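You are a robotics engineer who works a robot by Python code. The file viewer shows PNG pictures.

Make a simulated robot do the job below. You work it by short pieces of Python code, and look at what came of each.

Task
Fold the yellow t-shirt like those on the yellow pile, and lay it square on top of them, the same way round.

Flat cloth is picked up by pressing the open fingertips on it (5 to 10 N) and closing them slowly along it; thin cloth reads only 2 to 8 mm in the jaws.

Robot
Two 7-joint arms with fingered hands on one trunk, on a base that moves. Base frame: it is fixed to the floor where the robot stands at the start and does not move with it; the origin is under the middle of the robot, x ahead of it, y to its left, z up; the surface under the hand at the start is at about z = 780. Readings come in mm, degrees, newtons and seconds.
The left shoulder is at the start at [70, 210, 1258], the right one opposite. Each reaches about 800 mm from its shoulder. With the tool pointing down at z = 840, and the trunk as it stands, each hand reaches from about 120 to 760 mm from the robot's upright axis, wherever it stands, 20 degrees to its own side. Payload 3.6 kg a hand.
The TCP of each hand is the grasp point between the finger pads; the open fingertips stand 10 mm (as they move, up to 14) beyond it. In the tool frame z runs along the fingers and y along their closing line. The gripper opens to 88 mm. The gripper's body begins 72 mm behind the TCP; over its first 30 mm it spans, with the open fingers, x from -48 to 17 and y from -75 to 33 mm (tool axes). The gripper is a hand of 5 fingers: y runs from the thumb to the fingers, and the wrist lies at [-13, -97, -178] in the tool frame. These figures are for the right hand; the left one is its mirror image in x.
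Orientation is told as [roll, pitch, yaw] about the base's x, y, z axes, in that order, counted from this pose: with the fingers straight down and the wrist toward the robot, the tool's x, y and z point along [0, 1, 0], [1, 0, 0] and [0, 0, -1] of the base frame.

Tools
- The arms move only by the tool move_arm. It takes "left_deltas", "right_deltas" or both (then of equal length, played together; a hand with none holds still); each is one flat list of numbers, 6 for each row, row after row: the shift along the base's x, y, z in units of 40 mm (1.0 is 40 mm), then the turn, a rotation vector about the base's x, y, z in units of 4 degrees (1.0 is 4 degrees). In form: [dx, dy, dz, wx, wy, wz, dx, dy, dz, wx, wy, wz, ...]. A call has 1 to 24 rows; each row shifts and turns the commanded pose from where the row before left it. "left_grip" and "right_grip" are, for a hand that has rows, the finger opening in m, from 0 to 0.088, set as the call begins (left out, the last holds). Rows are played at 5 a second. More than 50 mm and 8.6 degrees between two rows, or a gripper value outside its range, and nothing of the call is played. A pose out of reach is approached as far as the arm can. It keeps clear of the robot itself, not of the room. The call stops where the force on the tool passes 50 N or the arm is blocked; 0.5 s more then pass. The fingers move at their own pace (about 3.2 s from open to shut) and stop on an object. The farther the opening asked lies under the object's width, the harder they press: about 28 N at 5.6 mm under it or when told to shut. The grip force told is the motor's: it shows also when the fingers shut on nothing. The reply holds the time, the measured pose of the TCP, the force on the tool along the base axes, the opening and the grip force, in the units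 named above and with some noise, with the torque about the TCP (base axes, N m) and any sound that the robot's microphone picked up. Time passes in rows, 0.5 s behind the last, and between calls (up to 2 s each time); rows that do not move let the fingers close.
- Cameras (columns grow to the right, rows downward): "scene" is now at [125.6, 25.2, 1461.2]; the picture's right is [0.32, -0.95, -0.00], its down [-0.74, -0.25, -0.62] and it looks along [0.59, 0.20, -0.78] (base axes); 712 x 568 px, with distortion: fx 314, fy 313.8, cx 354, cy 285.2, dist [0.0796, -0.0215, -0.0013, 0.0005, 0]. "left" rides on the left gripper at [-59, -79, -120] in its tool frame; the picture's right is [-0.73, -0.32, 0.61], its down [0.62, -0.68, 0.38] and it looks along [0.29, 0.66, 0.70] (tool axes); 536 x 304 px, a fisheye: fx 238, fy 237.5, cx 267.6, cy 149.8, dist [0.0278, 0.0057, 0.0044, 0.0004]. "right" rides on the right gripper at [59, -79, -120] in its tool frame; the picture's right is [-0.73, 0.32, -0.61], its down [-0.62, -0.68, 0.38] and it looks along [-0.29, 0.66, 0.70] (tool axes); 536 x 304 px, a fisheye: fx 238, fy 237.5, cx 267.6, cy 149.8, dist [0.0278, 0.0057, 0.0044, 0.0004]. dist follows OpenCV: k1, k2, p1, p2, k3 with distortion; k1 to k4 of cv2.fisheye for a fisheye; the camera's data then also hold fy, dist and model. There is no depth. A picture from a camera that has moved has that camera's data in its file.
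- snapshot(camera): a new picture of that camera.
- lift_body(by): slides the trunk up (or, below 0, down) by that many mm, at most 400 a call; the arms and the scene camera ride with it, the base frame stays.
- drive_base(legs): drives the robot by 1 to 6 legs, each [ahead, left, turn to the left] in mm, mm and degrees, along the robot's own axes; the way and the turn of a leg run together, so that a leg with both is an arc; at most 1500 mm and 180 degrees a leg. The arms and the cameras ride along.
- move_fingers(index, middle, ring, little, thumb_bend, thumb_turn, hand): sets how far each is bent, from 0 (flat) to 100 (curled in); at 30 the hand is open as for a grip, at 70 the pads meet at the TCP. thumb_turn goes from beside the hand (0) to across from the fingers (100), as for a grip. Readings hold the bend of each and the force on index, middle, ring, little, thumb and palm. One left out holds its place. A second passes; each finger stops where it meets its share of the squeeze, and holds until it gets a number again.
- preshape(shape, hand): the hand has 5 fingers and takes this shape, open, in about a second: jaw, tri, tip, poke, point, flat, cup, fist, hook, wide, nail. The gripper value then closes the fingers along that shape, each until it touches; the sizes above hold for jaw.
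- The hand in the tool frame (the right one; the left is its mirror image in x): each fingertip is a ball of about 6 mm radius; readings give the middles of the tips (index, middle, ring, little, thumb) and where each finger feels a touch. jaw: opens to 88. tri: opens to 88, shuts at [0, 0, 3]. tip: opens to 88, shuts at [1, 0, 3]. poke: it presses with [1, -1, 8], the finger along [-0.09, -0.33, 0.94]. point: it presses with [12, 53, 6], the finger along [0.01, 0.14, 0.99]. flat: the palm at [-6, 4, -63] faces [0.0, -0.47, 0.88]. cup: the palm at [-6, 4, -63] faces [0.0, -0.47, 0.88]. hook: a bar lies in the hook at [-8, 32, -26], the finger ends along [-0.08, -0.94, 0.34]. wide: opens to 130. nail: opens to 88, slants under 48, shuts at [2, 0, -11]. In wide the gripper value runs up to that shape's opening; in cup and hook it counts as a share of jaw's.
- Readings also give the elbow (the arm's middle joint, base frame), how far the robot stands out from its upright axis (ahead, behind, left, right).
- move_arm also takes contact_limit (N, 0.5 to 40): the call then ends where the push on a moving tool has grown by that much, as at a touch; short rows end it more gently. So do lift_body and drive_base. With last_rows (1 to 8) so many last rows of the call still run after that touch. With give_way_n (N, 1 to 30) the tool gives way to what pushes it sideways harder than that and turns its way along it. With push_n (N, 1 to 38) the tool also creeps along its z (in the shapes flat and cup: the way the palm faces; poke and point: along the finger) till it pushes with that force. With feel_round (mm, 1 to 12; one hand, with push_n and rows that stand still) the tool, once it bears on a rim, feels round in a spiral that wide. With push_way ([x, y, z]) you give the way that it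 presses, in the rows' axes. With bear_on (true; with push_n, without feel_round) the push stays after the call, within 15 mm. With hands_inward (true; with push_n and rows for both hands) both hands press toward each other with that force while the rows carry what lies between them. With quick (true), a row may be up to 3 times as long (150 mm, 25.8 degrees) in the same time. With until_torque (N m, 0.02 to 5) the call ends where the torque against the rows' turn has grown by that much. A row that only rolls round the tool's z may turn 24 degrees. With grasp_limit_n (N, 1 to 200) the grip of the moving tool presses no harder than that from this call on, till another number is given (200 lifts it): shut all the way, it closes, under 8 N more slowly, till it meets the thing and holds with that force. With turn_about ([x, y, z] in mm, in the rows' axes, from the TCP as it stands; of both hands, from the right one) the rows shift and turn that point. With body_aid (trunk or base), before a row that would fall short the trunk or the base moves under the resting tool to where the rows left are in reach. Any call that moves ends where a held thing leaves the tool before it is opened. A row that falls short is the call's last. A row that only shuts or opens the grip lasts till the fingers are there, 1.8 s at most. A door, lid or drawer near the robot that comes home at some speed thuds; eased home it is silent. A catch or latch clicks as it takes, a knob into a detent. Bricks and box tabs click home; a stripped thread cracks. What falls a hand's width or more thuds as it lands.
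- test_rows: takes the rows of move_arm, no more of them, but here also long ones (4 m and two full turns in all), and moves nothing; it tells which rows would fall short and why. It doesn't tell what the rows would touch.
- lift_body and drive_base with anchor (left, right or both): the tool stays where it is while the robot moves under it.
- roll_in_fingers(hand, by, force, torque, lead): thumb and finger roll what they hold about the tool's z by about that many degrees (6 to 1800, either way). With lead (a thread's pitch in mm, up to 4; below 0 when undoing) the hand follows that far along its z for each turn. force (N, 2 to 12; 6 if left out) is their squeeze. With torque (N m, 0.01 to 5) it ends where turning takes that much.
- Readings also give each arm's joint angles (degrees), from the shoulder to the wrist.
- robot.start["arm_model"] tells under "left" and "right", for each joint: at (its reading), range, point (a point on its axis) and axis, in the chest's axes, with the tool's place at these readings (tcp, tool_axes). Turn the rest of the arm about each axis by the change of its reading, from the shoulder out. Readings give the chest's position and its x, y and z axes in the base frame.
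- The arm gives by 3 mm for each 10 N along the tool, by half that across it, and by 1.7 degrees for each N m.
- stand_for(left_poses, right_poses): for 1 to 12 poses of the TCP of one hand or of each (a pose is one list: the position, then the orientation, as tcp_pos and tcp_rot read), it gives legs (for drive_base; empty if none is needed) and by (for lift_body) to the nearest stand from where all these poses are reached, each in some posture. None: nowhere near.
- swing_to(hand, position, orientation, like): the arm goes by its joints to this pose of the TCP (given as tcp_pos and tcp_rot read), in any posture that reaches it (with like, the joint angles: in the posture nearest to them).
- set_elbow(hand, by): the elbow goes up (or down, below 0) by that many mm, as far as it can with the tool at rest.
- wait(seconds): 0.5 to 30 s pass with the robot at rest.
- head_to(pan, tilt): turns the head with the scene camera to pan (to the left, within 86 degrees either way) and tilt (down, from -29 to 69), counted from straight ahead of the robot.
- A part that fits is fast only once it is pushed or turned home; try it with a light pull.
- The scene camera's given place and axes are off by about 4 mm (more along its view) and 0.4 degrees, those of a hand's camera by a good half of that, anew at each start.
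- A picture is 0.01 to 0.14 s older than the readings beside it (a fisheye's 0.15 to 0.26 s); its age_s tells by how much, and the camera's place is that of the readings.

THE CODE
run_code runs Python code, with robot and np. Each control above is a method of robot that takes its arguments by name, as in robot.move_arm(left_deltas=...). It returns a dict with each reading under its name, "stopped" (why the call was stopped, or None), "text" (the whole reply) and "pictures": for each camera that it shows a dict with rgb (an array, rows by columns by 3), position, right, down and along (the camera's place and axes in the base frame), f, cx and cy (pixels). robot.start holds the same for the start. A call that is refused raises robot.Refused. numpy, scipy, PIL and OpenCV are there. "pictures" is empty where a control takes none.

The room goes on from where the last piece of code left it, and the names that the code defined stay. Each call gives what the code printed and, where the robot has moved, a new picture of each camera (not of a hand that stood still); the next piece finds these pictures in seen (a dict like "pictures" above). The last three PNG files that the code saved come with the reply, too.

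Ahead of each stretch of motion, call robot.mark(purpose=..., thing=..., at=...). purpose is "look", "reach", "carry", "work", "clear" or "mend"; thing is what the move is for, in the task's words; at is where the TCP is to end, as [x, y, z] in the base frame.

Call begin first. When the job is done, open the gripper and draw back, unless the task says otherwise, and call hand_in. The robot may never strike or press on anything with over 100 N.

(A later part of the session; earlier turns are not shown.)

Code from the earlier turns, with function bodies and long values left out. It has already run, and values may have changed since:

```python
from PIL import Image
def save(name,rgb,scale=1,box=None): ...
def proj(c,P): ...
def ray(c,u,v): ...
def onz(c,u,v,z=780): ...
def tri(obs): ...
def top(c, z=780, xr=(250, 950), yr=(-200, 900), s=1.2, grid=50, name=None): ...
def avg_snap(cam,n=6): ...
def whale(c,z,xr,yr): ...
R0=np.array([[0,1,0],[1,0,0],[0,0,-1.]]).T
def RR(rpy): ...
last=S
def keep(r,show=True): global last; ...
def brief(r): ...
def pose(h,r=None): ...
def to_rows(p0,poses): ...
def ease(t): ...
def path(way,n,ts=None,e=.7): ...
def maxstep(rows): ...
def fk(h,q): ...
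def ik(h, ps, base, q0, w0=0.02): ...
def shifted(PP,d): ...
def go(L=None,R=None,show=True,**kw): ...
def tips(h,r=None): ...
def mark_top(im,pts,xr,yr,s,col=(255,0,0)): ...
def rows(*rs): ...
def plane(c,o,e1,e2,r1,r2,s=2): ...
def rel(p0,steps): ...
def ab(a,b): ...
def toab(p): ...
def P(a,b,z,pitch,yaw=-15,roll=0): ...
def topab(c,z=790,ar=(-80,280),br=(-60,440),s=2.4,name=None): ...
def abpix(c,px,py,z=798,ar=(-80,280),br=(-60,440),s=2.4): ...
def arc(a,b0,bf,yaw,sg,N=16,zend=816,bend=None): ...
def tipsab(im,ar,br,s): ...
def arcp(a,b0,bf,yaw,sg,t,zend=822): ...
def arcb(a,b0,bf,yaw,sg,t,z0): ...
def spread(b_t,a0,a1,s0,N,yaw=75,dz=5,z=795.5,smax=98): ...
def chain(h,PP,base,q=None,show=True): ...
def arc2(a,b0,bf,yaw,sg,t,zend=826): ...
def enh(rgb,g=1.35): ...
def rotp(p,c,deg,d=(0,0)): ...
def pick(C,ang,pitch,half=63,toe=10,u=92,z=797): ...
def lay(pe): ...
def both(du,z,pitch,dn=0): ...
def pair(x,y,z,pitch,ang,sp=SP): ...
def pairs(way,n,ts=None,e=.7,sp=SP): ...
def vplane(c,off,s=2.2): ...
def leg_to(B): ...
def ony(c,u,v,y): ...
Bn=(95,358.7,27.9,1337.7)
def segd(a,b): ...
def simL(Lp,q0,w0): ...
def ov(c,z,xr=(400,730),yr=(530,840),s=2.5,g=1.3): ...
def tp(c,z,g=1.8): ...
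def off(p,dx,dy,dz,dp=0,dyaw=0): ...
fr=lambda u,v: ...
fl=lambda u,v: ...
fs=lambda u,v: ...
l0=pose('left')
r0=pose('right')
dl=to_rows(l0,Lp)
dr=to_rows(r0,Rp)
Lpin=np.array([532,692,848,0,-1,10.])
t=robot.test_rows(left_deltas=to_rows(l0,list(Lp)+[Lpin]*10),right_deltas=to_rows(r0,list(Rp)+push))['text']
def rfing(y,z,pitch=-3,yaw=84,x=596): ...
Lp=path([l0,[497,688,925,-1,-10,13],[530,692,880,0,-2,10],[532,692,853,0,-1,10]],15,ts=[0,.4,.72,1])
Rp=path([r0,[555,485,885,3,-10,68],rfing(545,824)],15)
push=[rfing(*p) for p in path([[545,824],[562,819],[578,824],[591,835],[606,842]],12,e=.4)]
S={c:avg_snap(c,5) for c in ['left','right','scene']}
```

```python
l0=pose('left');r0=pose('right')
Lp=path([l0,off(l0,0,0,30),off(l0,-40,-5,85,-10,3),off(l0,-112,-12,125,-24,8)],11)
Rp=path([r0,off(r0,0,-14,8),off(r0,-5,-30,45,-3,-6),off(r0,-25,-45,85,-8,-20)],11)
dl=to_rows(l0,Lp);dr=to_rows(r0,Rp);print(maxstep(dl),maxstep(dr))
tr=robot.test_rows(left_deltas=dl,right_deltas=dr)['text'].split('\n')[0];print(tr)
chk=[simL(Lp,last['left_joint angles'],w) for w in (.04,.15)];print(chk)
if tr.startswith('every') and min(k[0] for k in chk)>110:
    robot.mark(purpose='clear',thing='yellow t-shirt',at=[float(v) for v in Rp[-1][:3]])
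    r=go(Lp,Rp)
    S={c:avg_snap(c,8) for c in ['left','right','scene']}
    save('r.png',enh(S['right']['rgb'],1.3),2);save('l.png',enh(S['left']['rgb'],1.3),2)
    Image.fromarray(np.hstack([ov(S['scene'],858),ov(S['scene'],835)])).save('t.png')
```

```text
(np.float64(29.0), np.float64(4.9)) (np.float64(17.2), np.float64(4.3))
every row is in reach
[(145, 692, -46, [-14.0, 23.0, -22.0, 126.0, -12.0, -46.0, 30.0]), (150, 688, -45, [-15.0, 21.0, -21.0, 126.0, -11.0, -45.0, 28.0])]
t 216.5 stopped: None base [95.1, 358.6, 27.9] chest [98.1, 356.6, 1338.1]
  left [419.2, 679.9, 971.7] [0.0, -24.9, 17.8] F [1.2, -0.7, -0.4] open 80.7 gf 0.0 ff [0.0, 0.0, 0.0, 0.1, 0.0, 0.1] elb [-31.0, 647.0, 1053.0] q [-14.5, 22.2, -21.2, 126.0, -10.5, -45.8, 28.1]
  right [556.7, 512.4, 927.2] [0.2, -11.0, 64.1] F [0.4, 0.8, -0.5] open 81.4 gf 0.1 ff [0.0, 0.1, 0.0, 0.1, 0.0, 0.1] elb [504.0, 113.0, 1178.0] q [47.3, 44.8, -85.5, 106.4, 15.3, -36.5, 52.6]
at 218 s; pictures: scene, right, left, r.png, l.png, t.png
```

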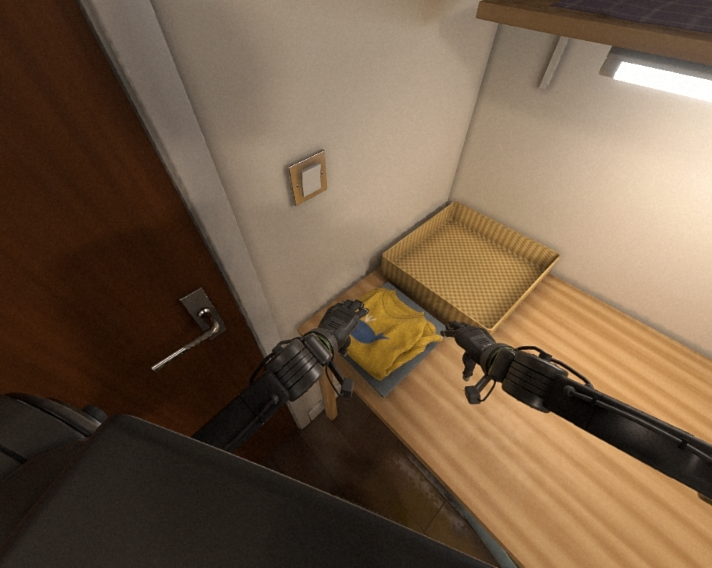

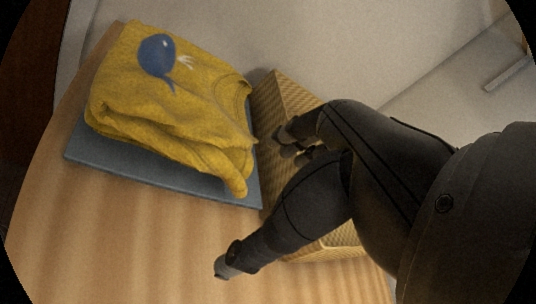

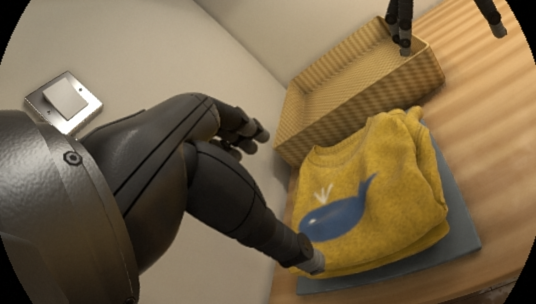

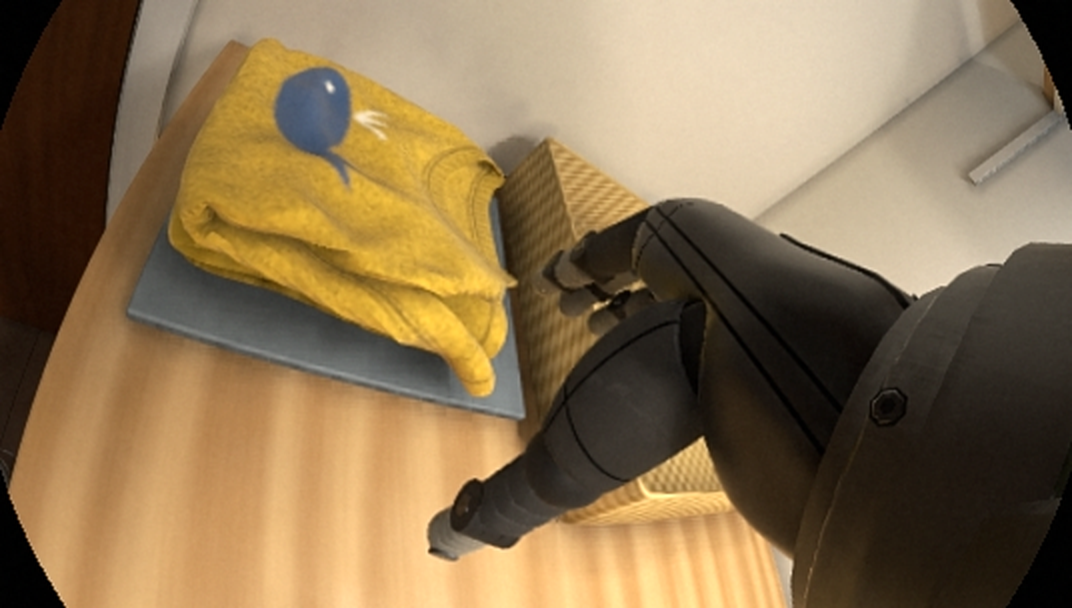

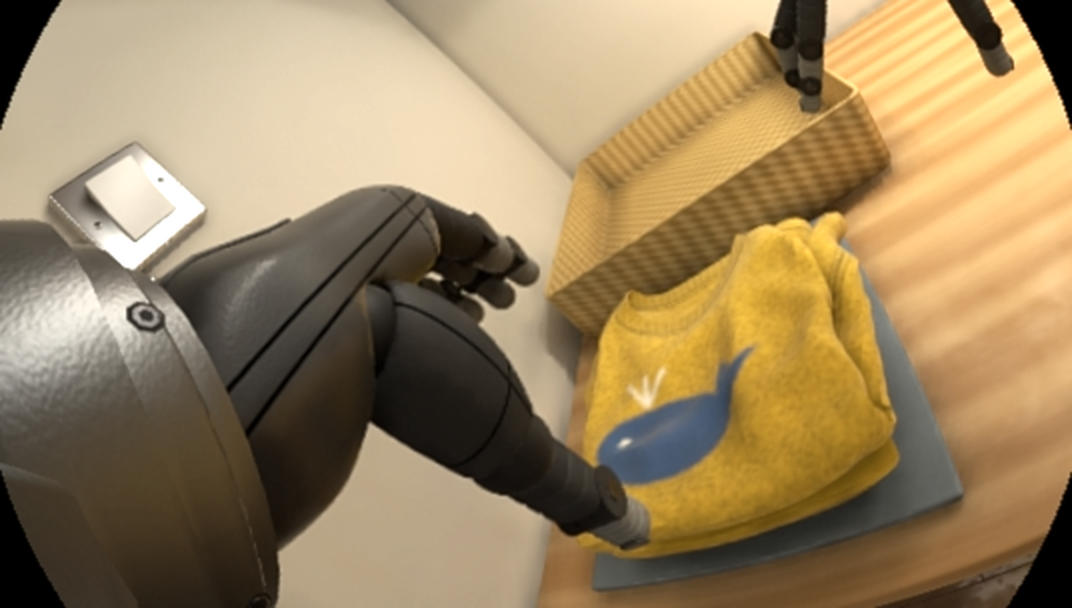

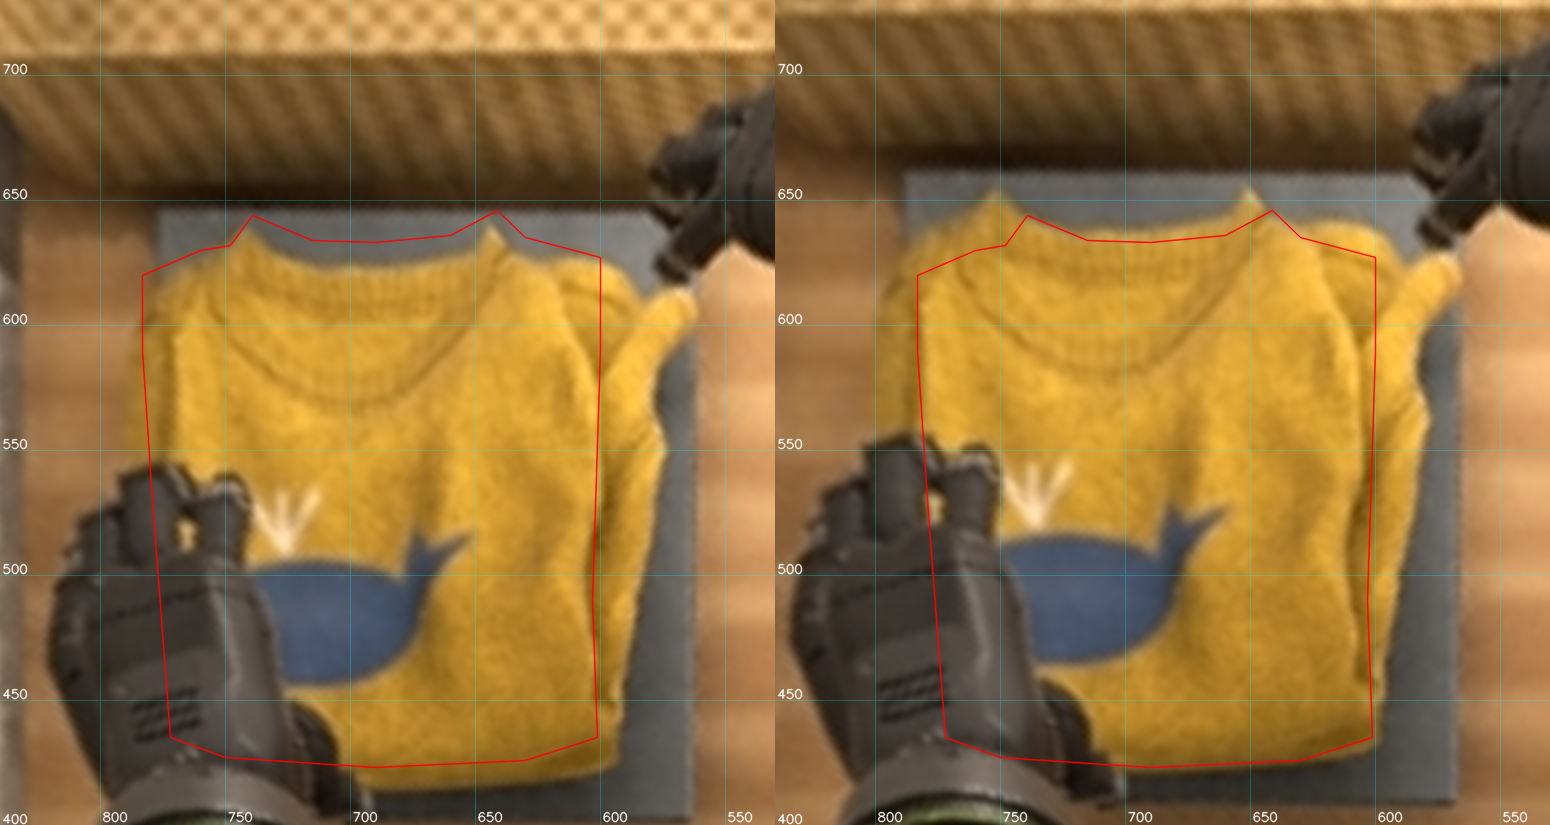

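```python
S={c:avg_snap(c,12) for c in ['left','right','scene']}
save('r.png',enh(S['right']['rgb'],1.25),8,(140,90,280,215))
save('l.png',enh(S['left']['rgb'],1.25),9,(340,90,460,215))
xr=(500,670);yr=(540,680)
ims=[]
for z in (830,850):
    ims.append(np.hstack([top({**S[c],'rgb':enh(S[c]['rgb'],1.25)},z,xr,yr,3.4,grid=20) for c in ['scene','left','right']]))
Image.fromarray(np.vstack(ims)).save('t.png')
print([S[c]['position'] for c in ['scene','left','right']])
```

```text
[array([ 195.5,  435.9, 1541.8]), array([ 321. ,  585.9, 1047.3]), array([ 460. ,  447.1, 1029.9])]
at 222 s; pictures: r.png, l.png, t.png
```

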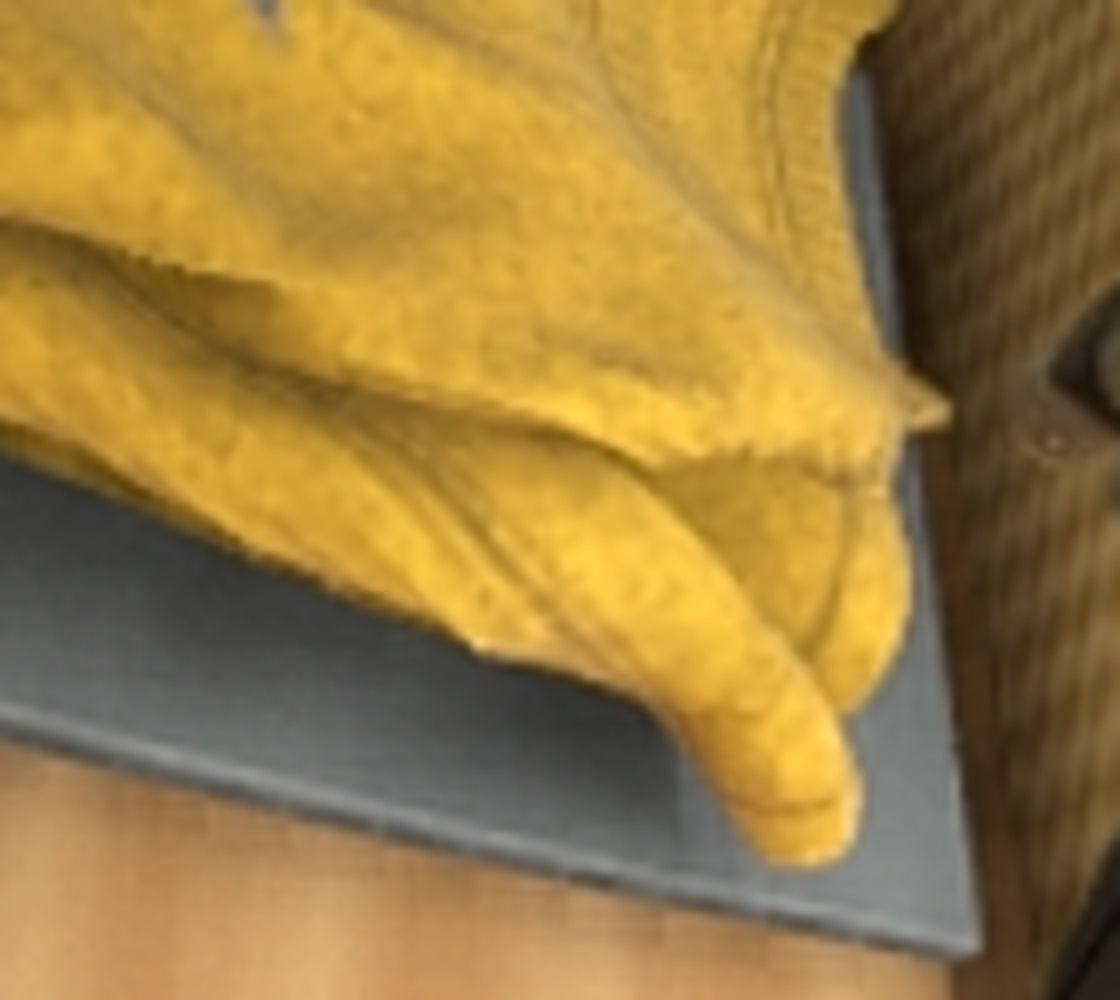

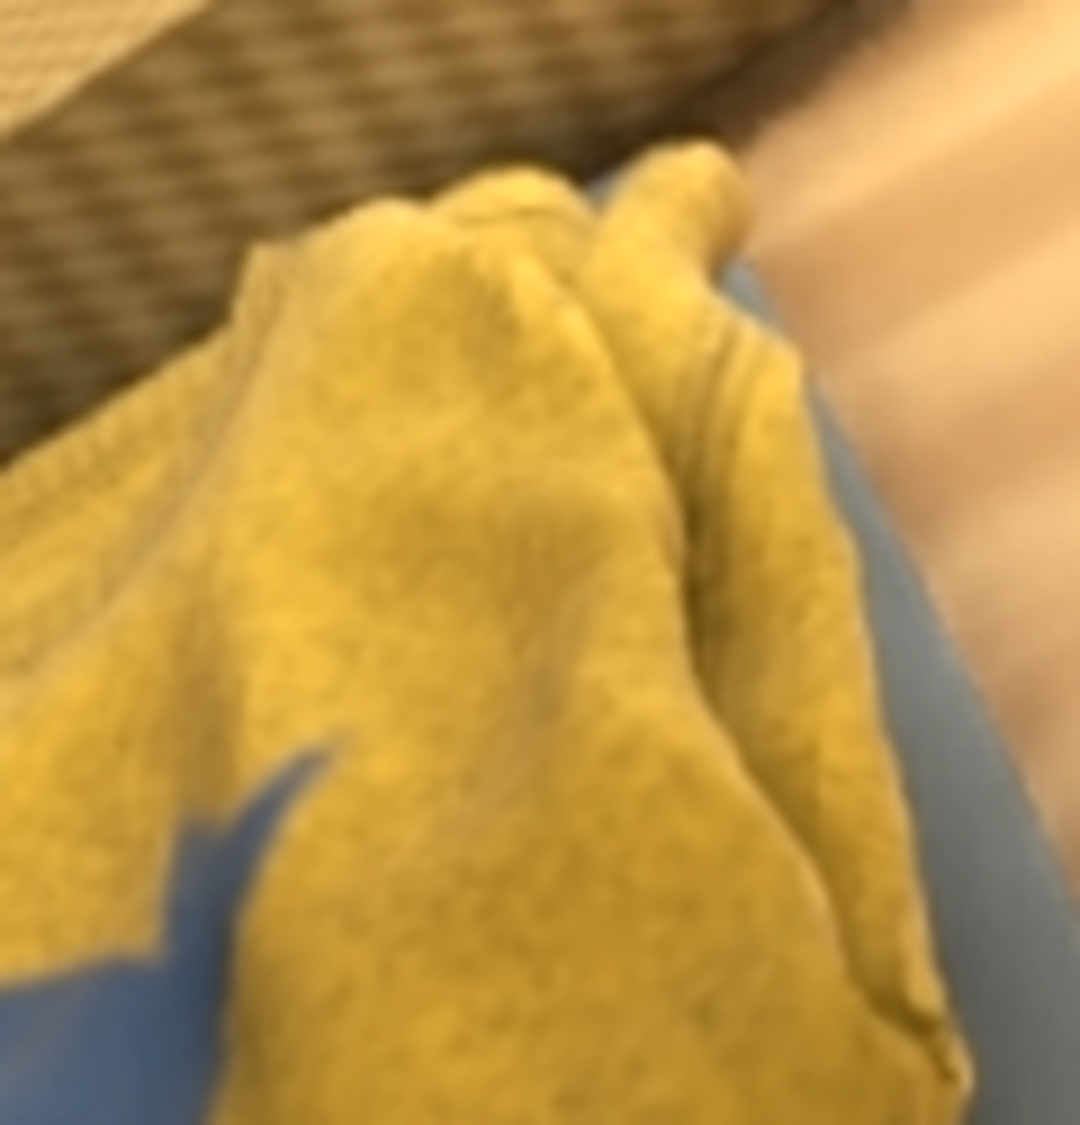

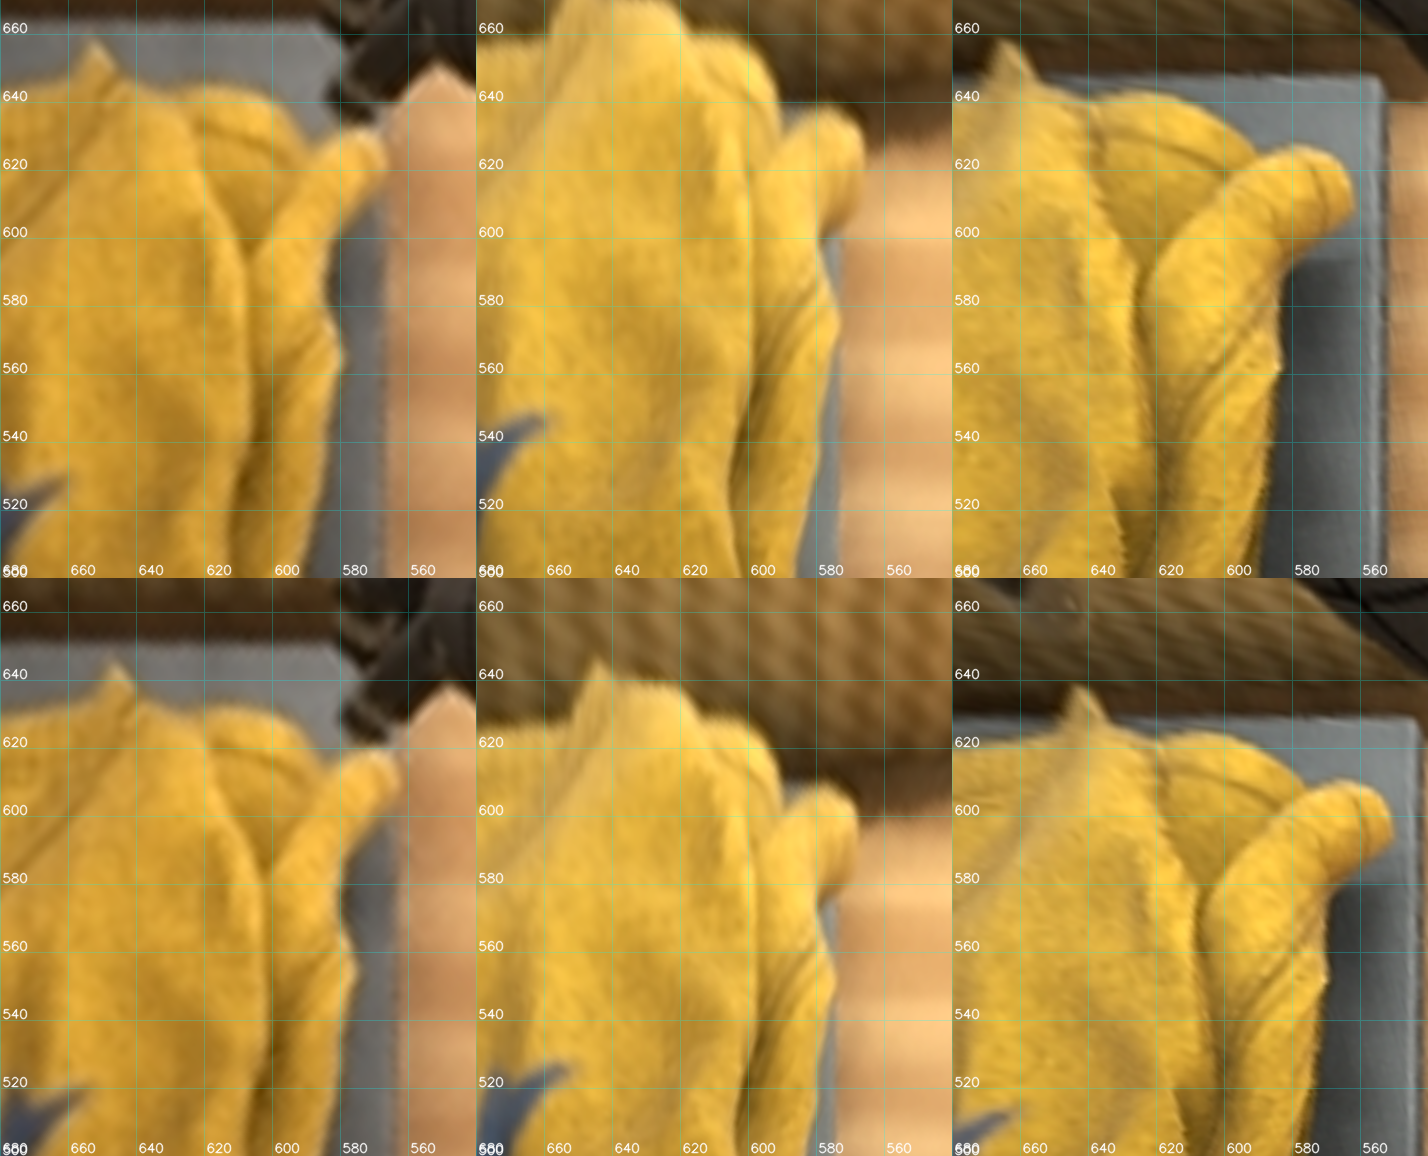

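```python
def rp(x,y,z,span,pitch=-18,yaw=80):
    # TCP pose that puts the right index fingertip at (x,y,z) for a given tip-to-tip span
    Rm=RR([0,pitch,yaw]).as_matrix()@R0
    return np.array([*(np.array([x,y,z])-Rm@[5,span/2,3]),0,pitch,yaw])
r0=pose('right')
Rp=path([r0,rp(604,592,885,54,-16,76),rp(607,606,858,54),rp(607,609,838,54)],12,ts=[0,.45,.72,1])
close=[rp(607,609,838,max(54-27*.2*i,19)) for i in range(1,10)]
print(maxstep(to_rows(r0,Rp)))
print(robot.test_rows(right_deltas=to_rows(r0,list(Rp)+close))['text'].split('\n')[0])
chain('right',list(Rp[2::3])+close[-1:],Bn)
Rm=RR(Rp[-1][3:]).as_matrix()@R0
print((np.array([[5,27,3],[-9,27,3],[-23,27,0],[0,-27,2]])@Rm.T+Rp[-1][:3]).round())
```

```text
(np.float64(18.5), np.float64(2.8))
every row is in reach
right [581. 538. 909.   0. -13.  70.] [ 51.  40. -90.  94.  20. -25.  46.] 0.0 0.0 elb [ 515.  142. 1179.] wr [ 546.  407. 1060.]
right [604. 568. 875.   0. -16.  77.] [  57.   31. -100.   76.   24.   -6.   45.] 0.0 0.0 elb [ 524.  191. 1183.] wr [ 584.  426. 1018.]
right [607. 581. 844.   0. -18.  80.] [  56.   25. -104.   63.   23.    4.   45.] 0.0 0.0 elb [ 515.  222. 1169.] wr [594. 434. 983.]
right [607. 582. 833.   0. -18.  80.] [  54.   23. -103.   59.   23.    6.   46.] 0.0 0.0 elb [ 510.  229. 1162.] wr [594. 435. 972.]
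right [610. 598. 838.   0. -18.  80.] [  56.   21. -105.   57.   23.    6.   48.] 0.0 0.0 elb [ 510.  245. 1166.] wr [597. 451. 977.]
[[607. 609. 838.]
 [621. 607. 838.]
 [634. 603. 841.]
 [603. 557. 822.]]
at 224 s; pictures: scene
```

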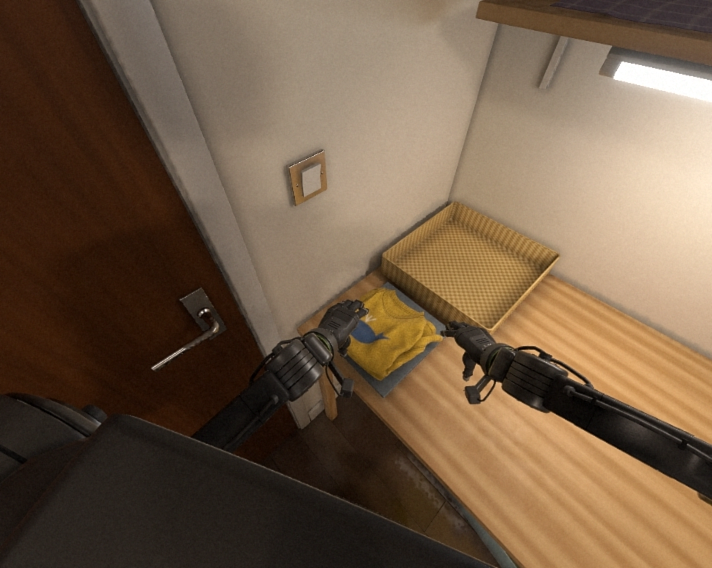

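```python
robot.mark(purpose='reach',thing='yellow t-shirt',at=[float(v) for v in Rp[-1][:3]])
r=go(None,Rp,right_grip=0.042)
print(tips('right').round(1).tolist())
S={c:avg_snap(c,6) for c in ['left','right','scene']}
save('r.png',enh(S['right']['rgb'],1.25),4,(100,60,360,280))
save('l.png',enh(S['left']['rgb'],1.25),7,(340,60,490,215))
```

```text
t 226.3 stopped: None base [95.1, 358.6, 27.9] chest [97.7, 357.0, 1338.2]
  left [418.6, 680.1, 971.7] [0.0, -24.9, 17.9] F [1.3, -0.8, -0.3] open 80.7 gf 0.1 ff [0.1, 0.0, 0.0, 0.0, 0.1, 0.1] elb [-31.0, 646.0, 1053.0] q [-14.6, 22.1, -21.2, 126.1, -10.6, -45.8, 28.1]
  right [606.6, 582.6, 834.5] [-0.1, -18.3, 80.0] F [-0.1, -0.3, 3.7] open 41.8 gf 0.0 ff [0.0, 0.0, 0.0, 0.1, 0.0, 0.1] elb [510.0, 227.0, 1163.9] q [54.7, 23.7, -103.8, 60.2, 29.0, 5.5, 39.3]
[[606.2, 610.0, 839.0], [619.6, 607.6, 840.9], [633.6, 604.6, 842.1], [646.8, 600.5, 853.0], [602.4, 557.5, 824.1]]
at 227 s; pictures: scene, right, r.png, l.png
```

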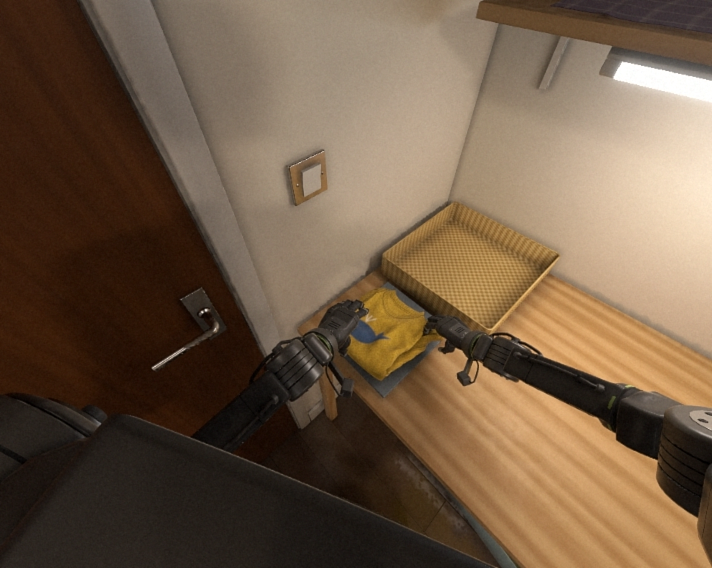

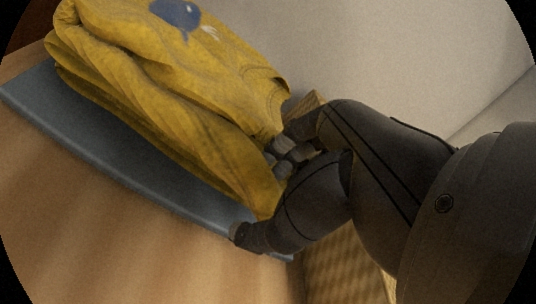

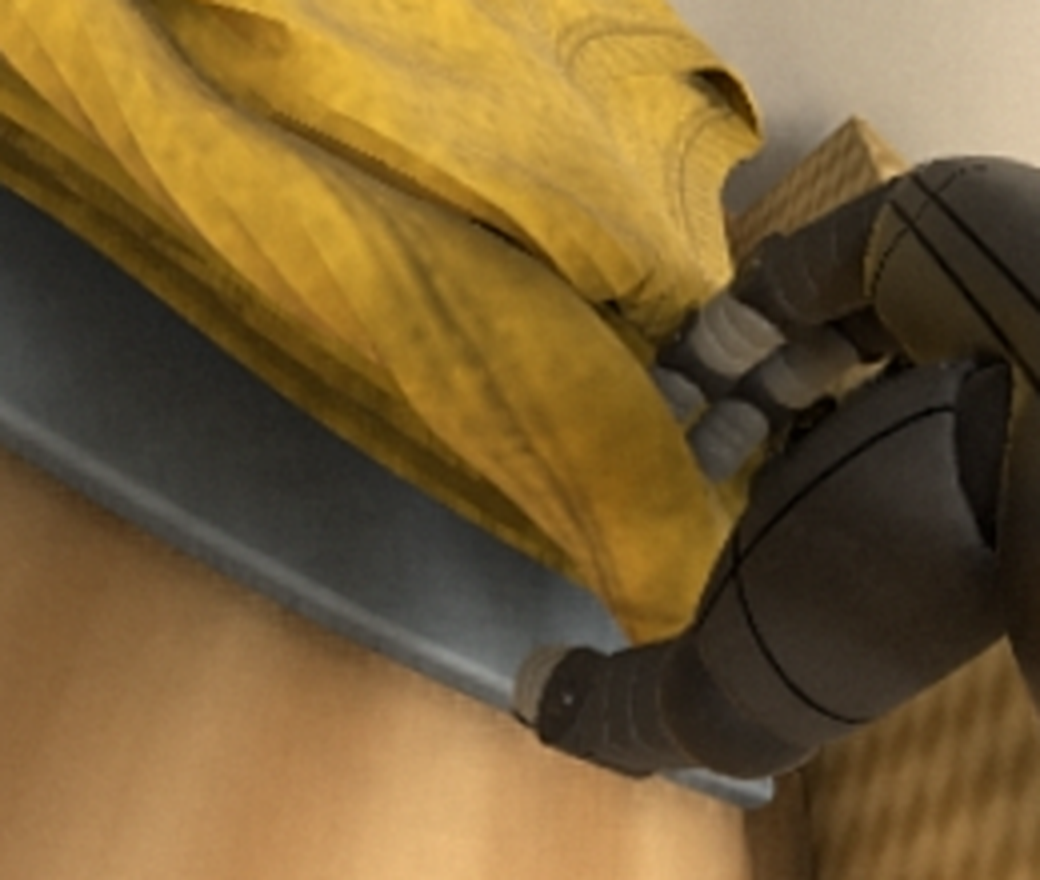

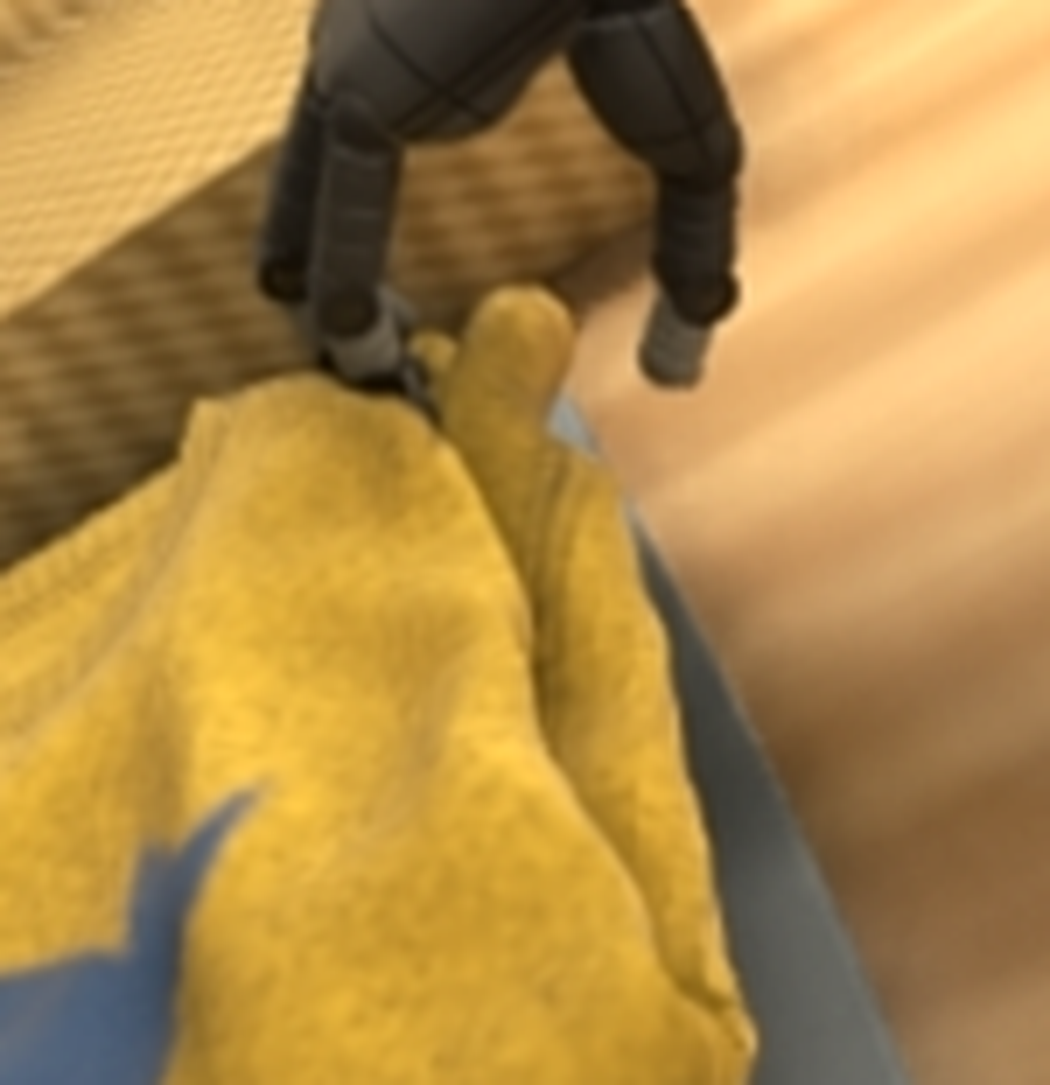

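```python
close=[rp(606.5,609.5,839,max(54-27*.2*i,20),-18+min(i,6)*1.0) for i in range(1,11)]
robot.mark(purpose='work',thing='yellow t-shirt',at=[float(v) for v in close[-1][:3]])
r=go(None,close,right_grip=0.0)
print(tips('right').round(1).tolist())
S={c:avg_snap(c,6) for c in ['left','right','scene']}
save('r.png',enh(S['right']['rgb'],1.25),4,(100,60,360,280))
save('l.png',enh(S['left']['rgb'],1.25),7,(340,60,490,215))
```

```text
t 229.8 stopped: None base [95.1, 358.6, 27.9] chest [97.1, 357.2, 1338.1]
  left [418.5, 680.3, 971.7] [0.0, -24.9, 17.9] F [1.3, -0.7, -0.5] open 80.7 gf 0.0 ff [0.0, 0.0, 0.0, 0.0, 0.0, 0.0] elb [-31.0, 646.0, 1053.0] q [-14.5, 22.1, -21.2, 126.0, -10.5, -45.9, 28.1]
  right [609.7, 599.7, 842.1] [-0.2, -12.2, 80.1] F [-0.1, 0.7, 9.3] open 0.0 gf 15.2 ff [0.0, 0.0, 0.0, 0.1, 0.0, 0.0] elb [522.0, 266.0, 1195.0] q [64.1, 17.8, -117.9, 58.4, 33.9, 2.8, 48.4]
[[606.5, 607.6, 839.4], [619.9, 606.4, 839.6], [632.0, 595.3, 840.7], [644.7, 591.6, 851.9], [610.0, 596.0, 836.5]]
at 231 s; pictures: scene, right, r.png, l.png
```

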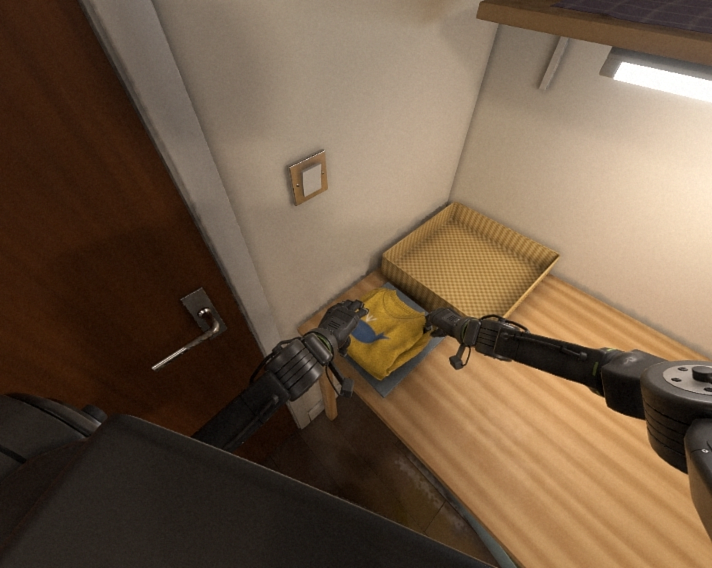

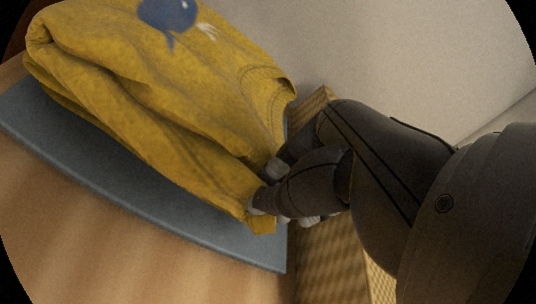

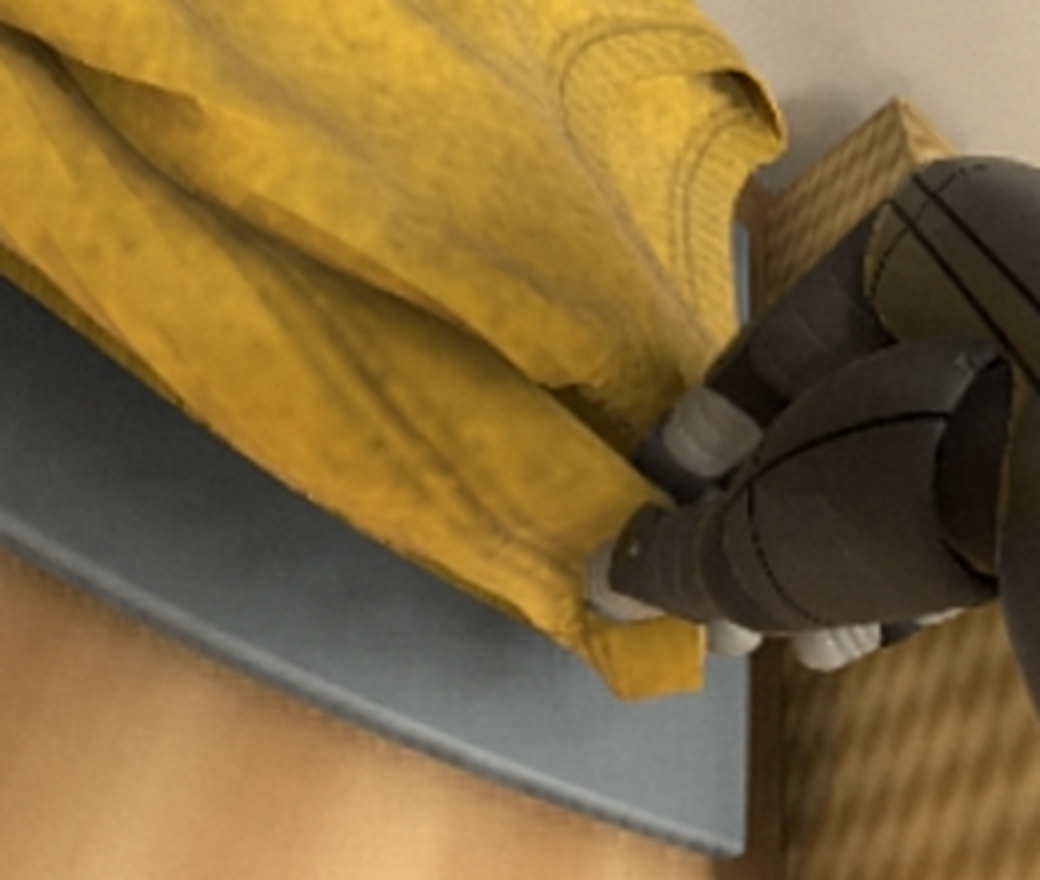

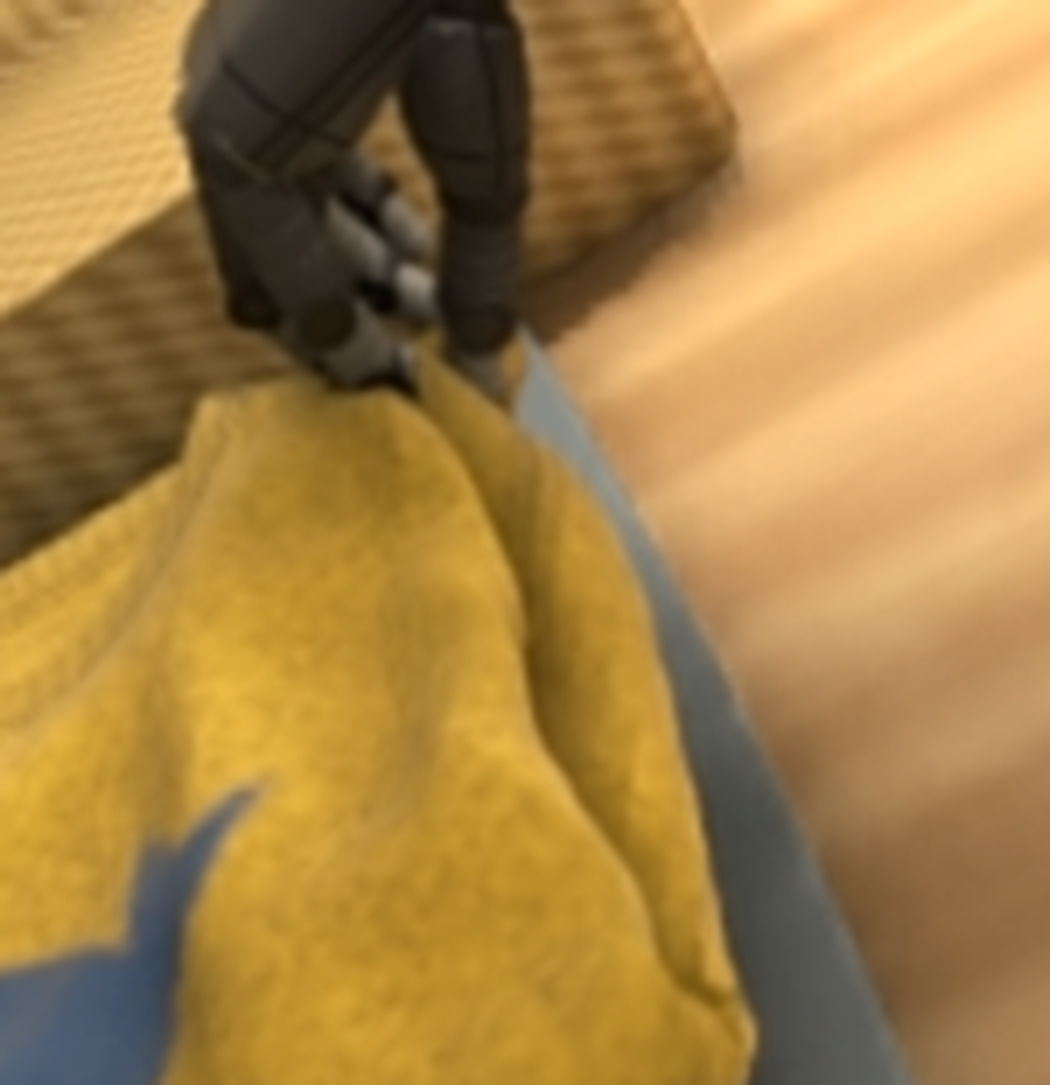

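```python
r0=pose('right')
Rp=list(path([r0,off(r0,0,1,6),off(r0,2,9,9),off(r0,3,14,5)],6,e=.5))
r=go(None,Rp,show=False)
r1=pose('right');print(r1,last['right_force'])
Rp=[off(r1,0,-1,.5),off(r1,0,-2,1),off(r1,0,-3,2)]+list(path([off(r1,0,-3,2),off(r1,0,-4,24),off(r1,-15,-35,62,0,-5),off(r1,-56,-104,88,1,-17)],10,e=.6))
robot.mark(purpose='clear',thing='yellow t-shirt',at=[float(v) for v in Rp[-1][:3]])
r=go(None,Rp,right_grip=0.02)
S={c:avg_snap(c,8) for c in ['left','right','scene']}
save('r.png',enh(S['right']['rgb'],1.25),2)
save('l.png',enh(S['left']['rgb'],1.25),5,(280,80,500,304))
Image.fromarray(np.hstack([ov(S['scene'],858),ov(S['scene'],835)])).save('t.png')
```

```text
[612.6 612.3 844.    0.  -11.9  80. ] [0.7, -1.3, 1.9]
t 237.5 stopped: None base [95.1, 358.6, 27.9] chest [98.5, 357.0, 1337.4]
  left [419.5, 680.1, 971.4] [0.1, -24.9, 17.8] F [1.1, -0.5, -0.5] open 80.7 gf 0.0 ff [0.1, 0.0, 0.0, 0.0, 0.0, 0.1] elb [-31.0, 647.0, 1052.0] q [-14.5, 22.2, -21.2, 126.2, -10.5, -46.0, 28.1]
  right [557.0, 508.2, 931.8] [0.0, -10.9, 62.9] F [0.4, -0.1, 0.0] open 20.7 gf 0.1 ff [0.0, 0.1, 0.1, 0.1, 0.1, 0.0] elb [518.0, 116.0, 1200.0] q [54.6, 45.7, -94.4, 108.1, 11.5, -37.2, 62.4]
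at 239 s; pictures: scene, right, r.png, l.png, t.png
```

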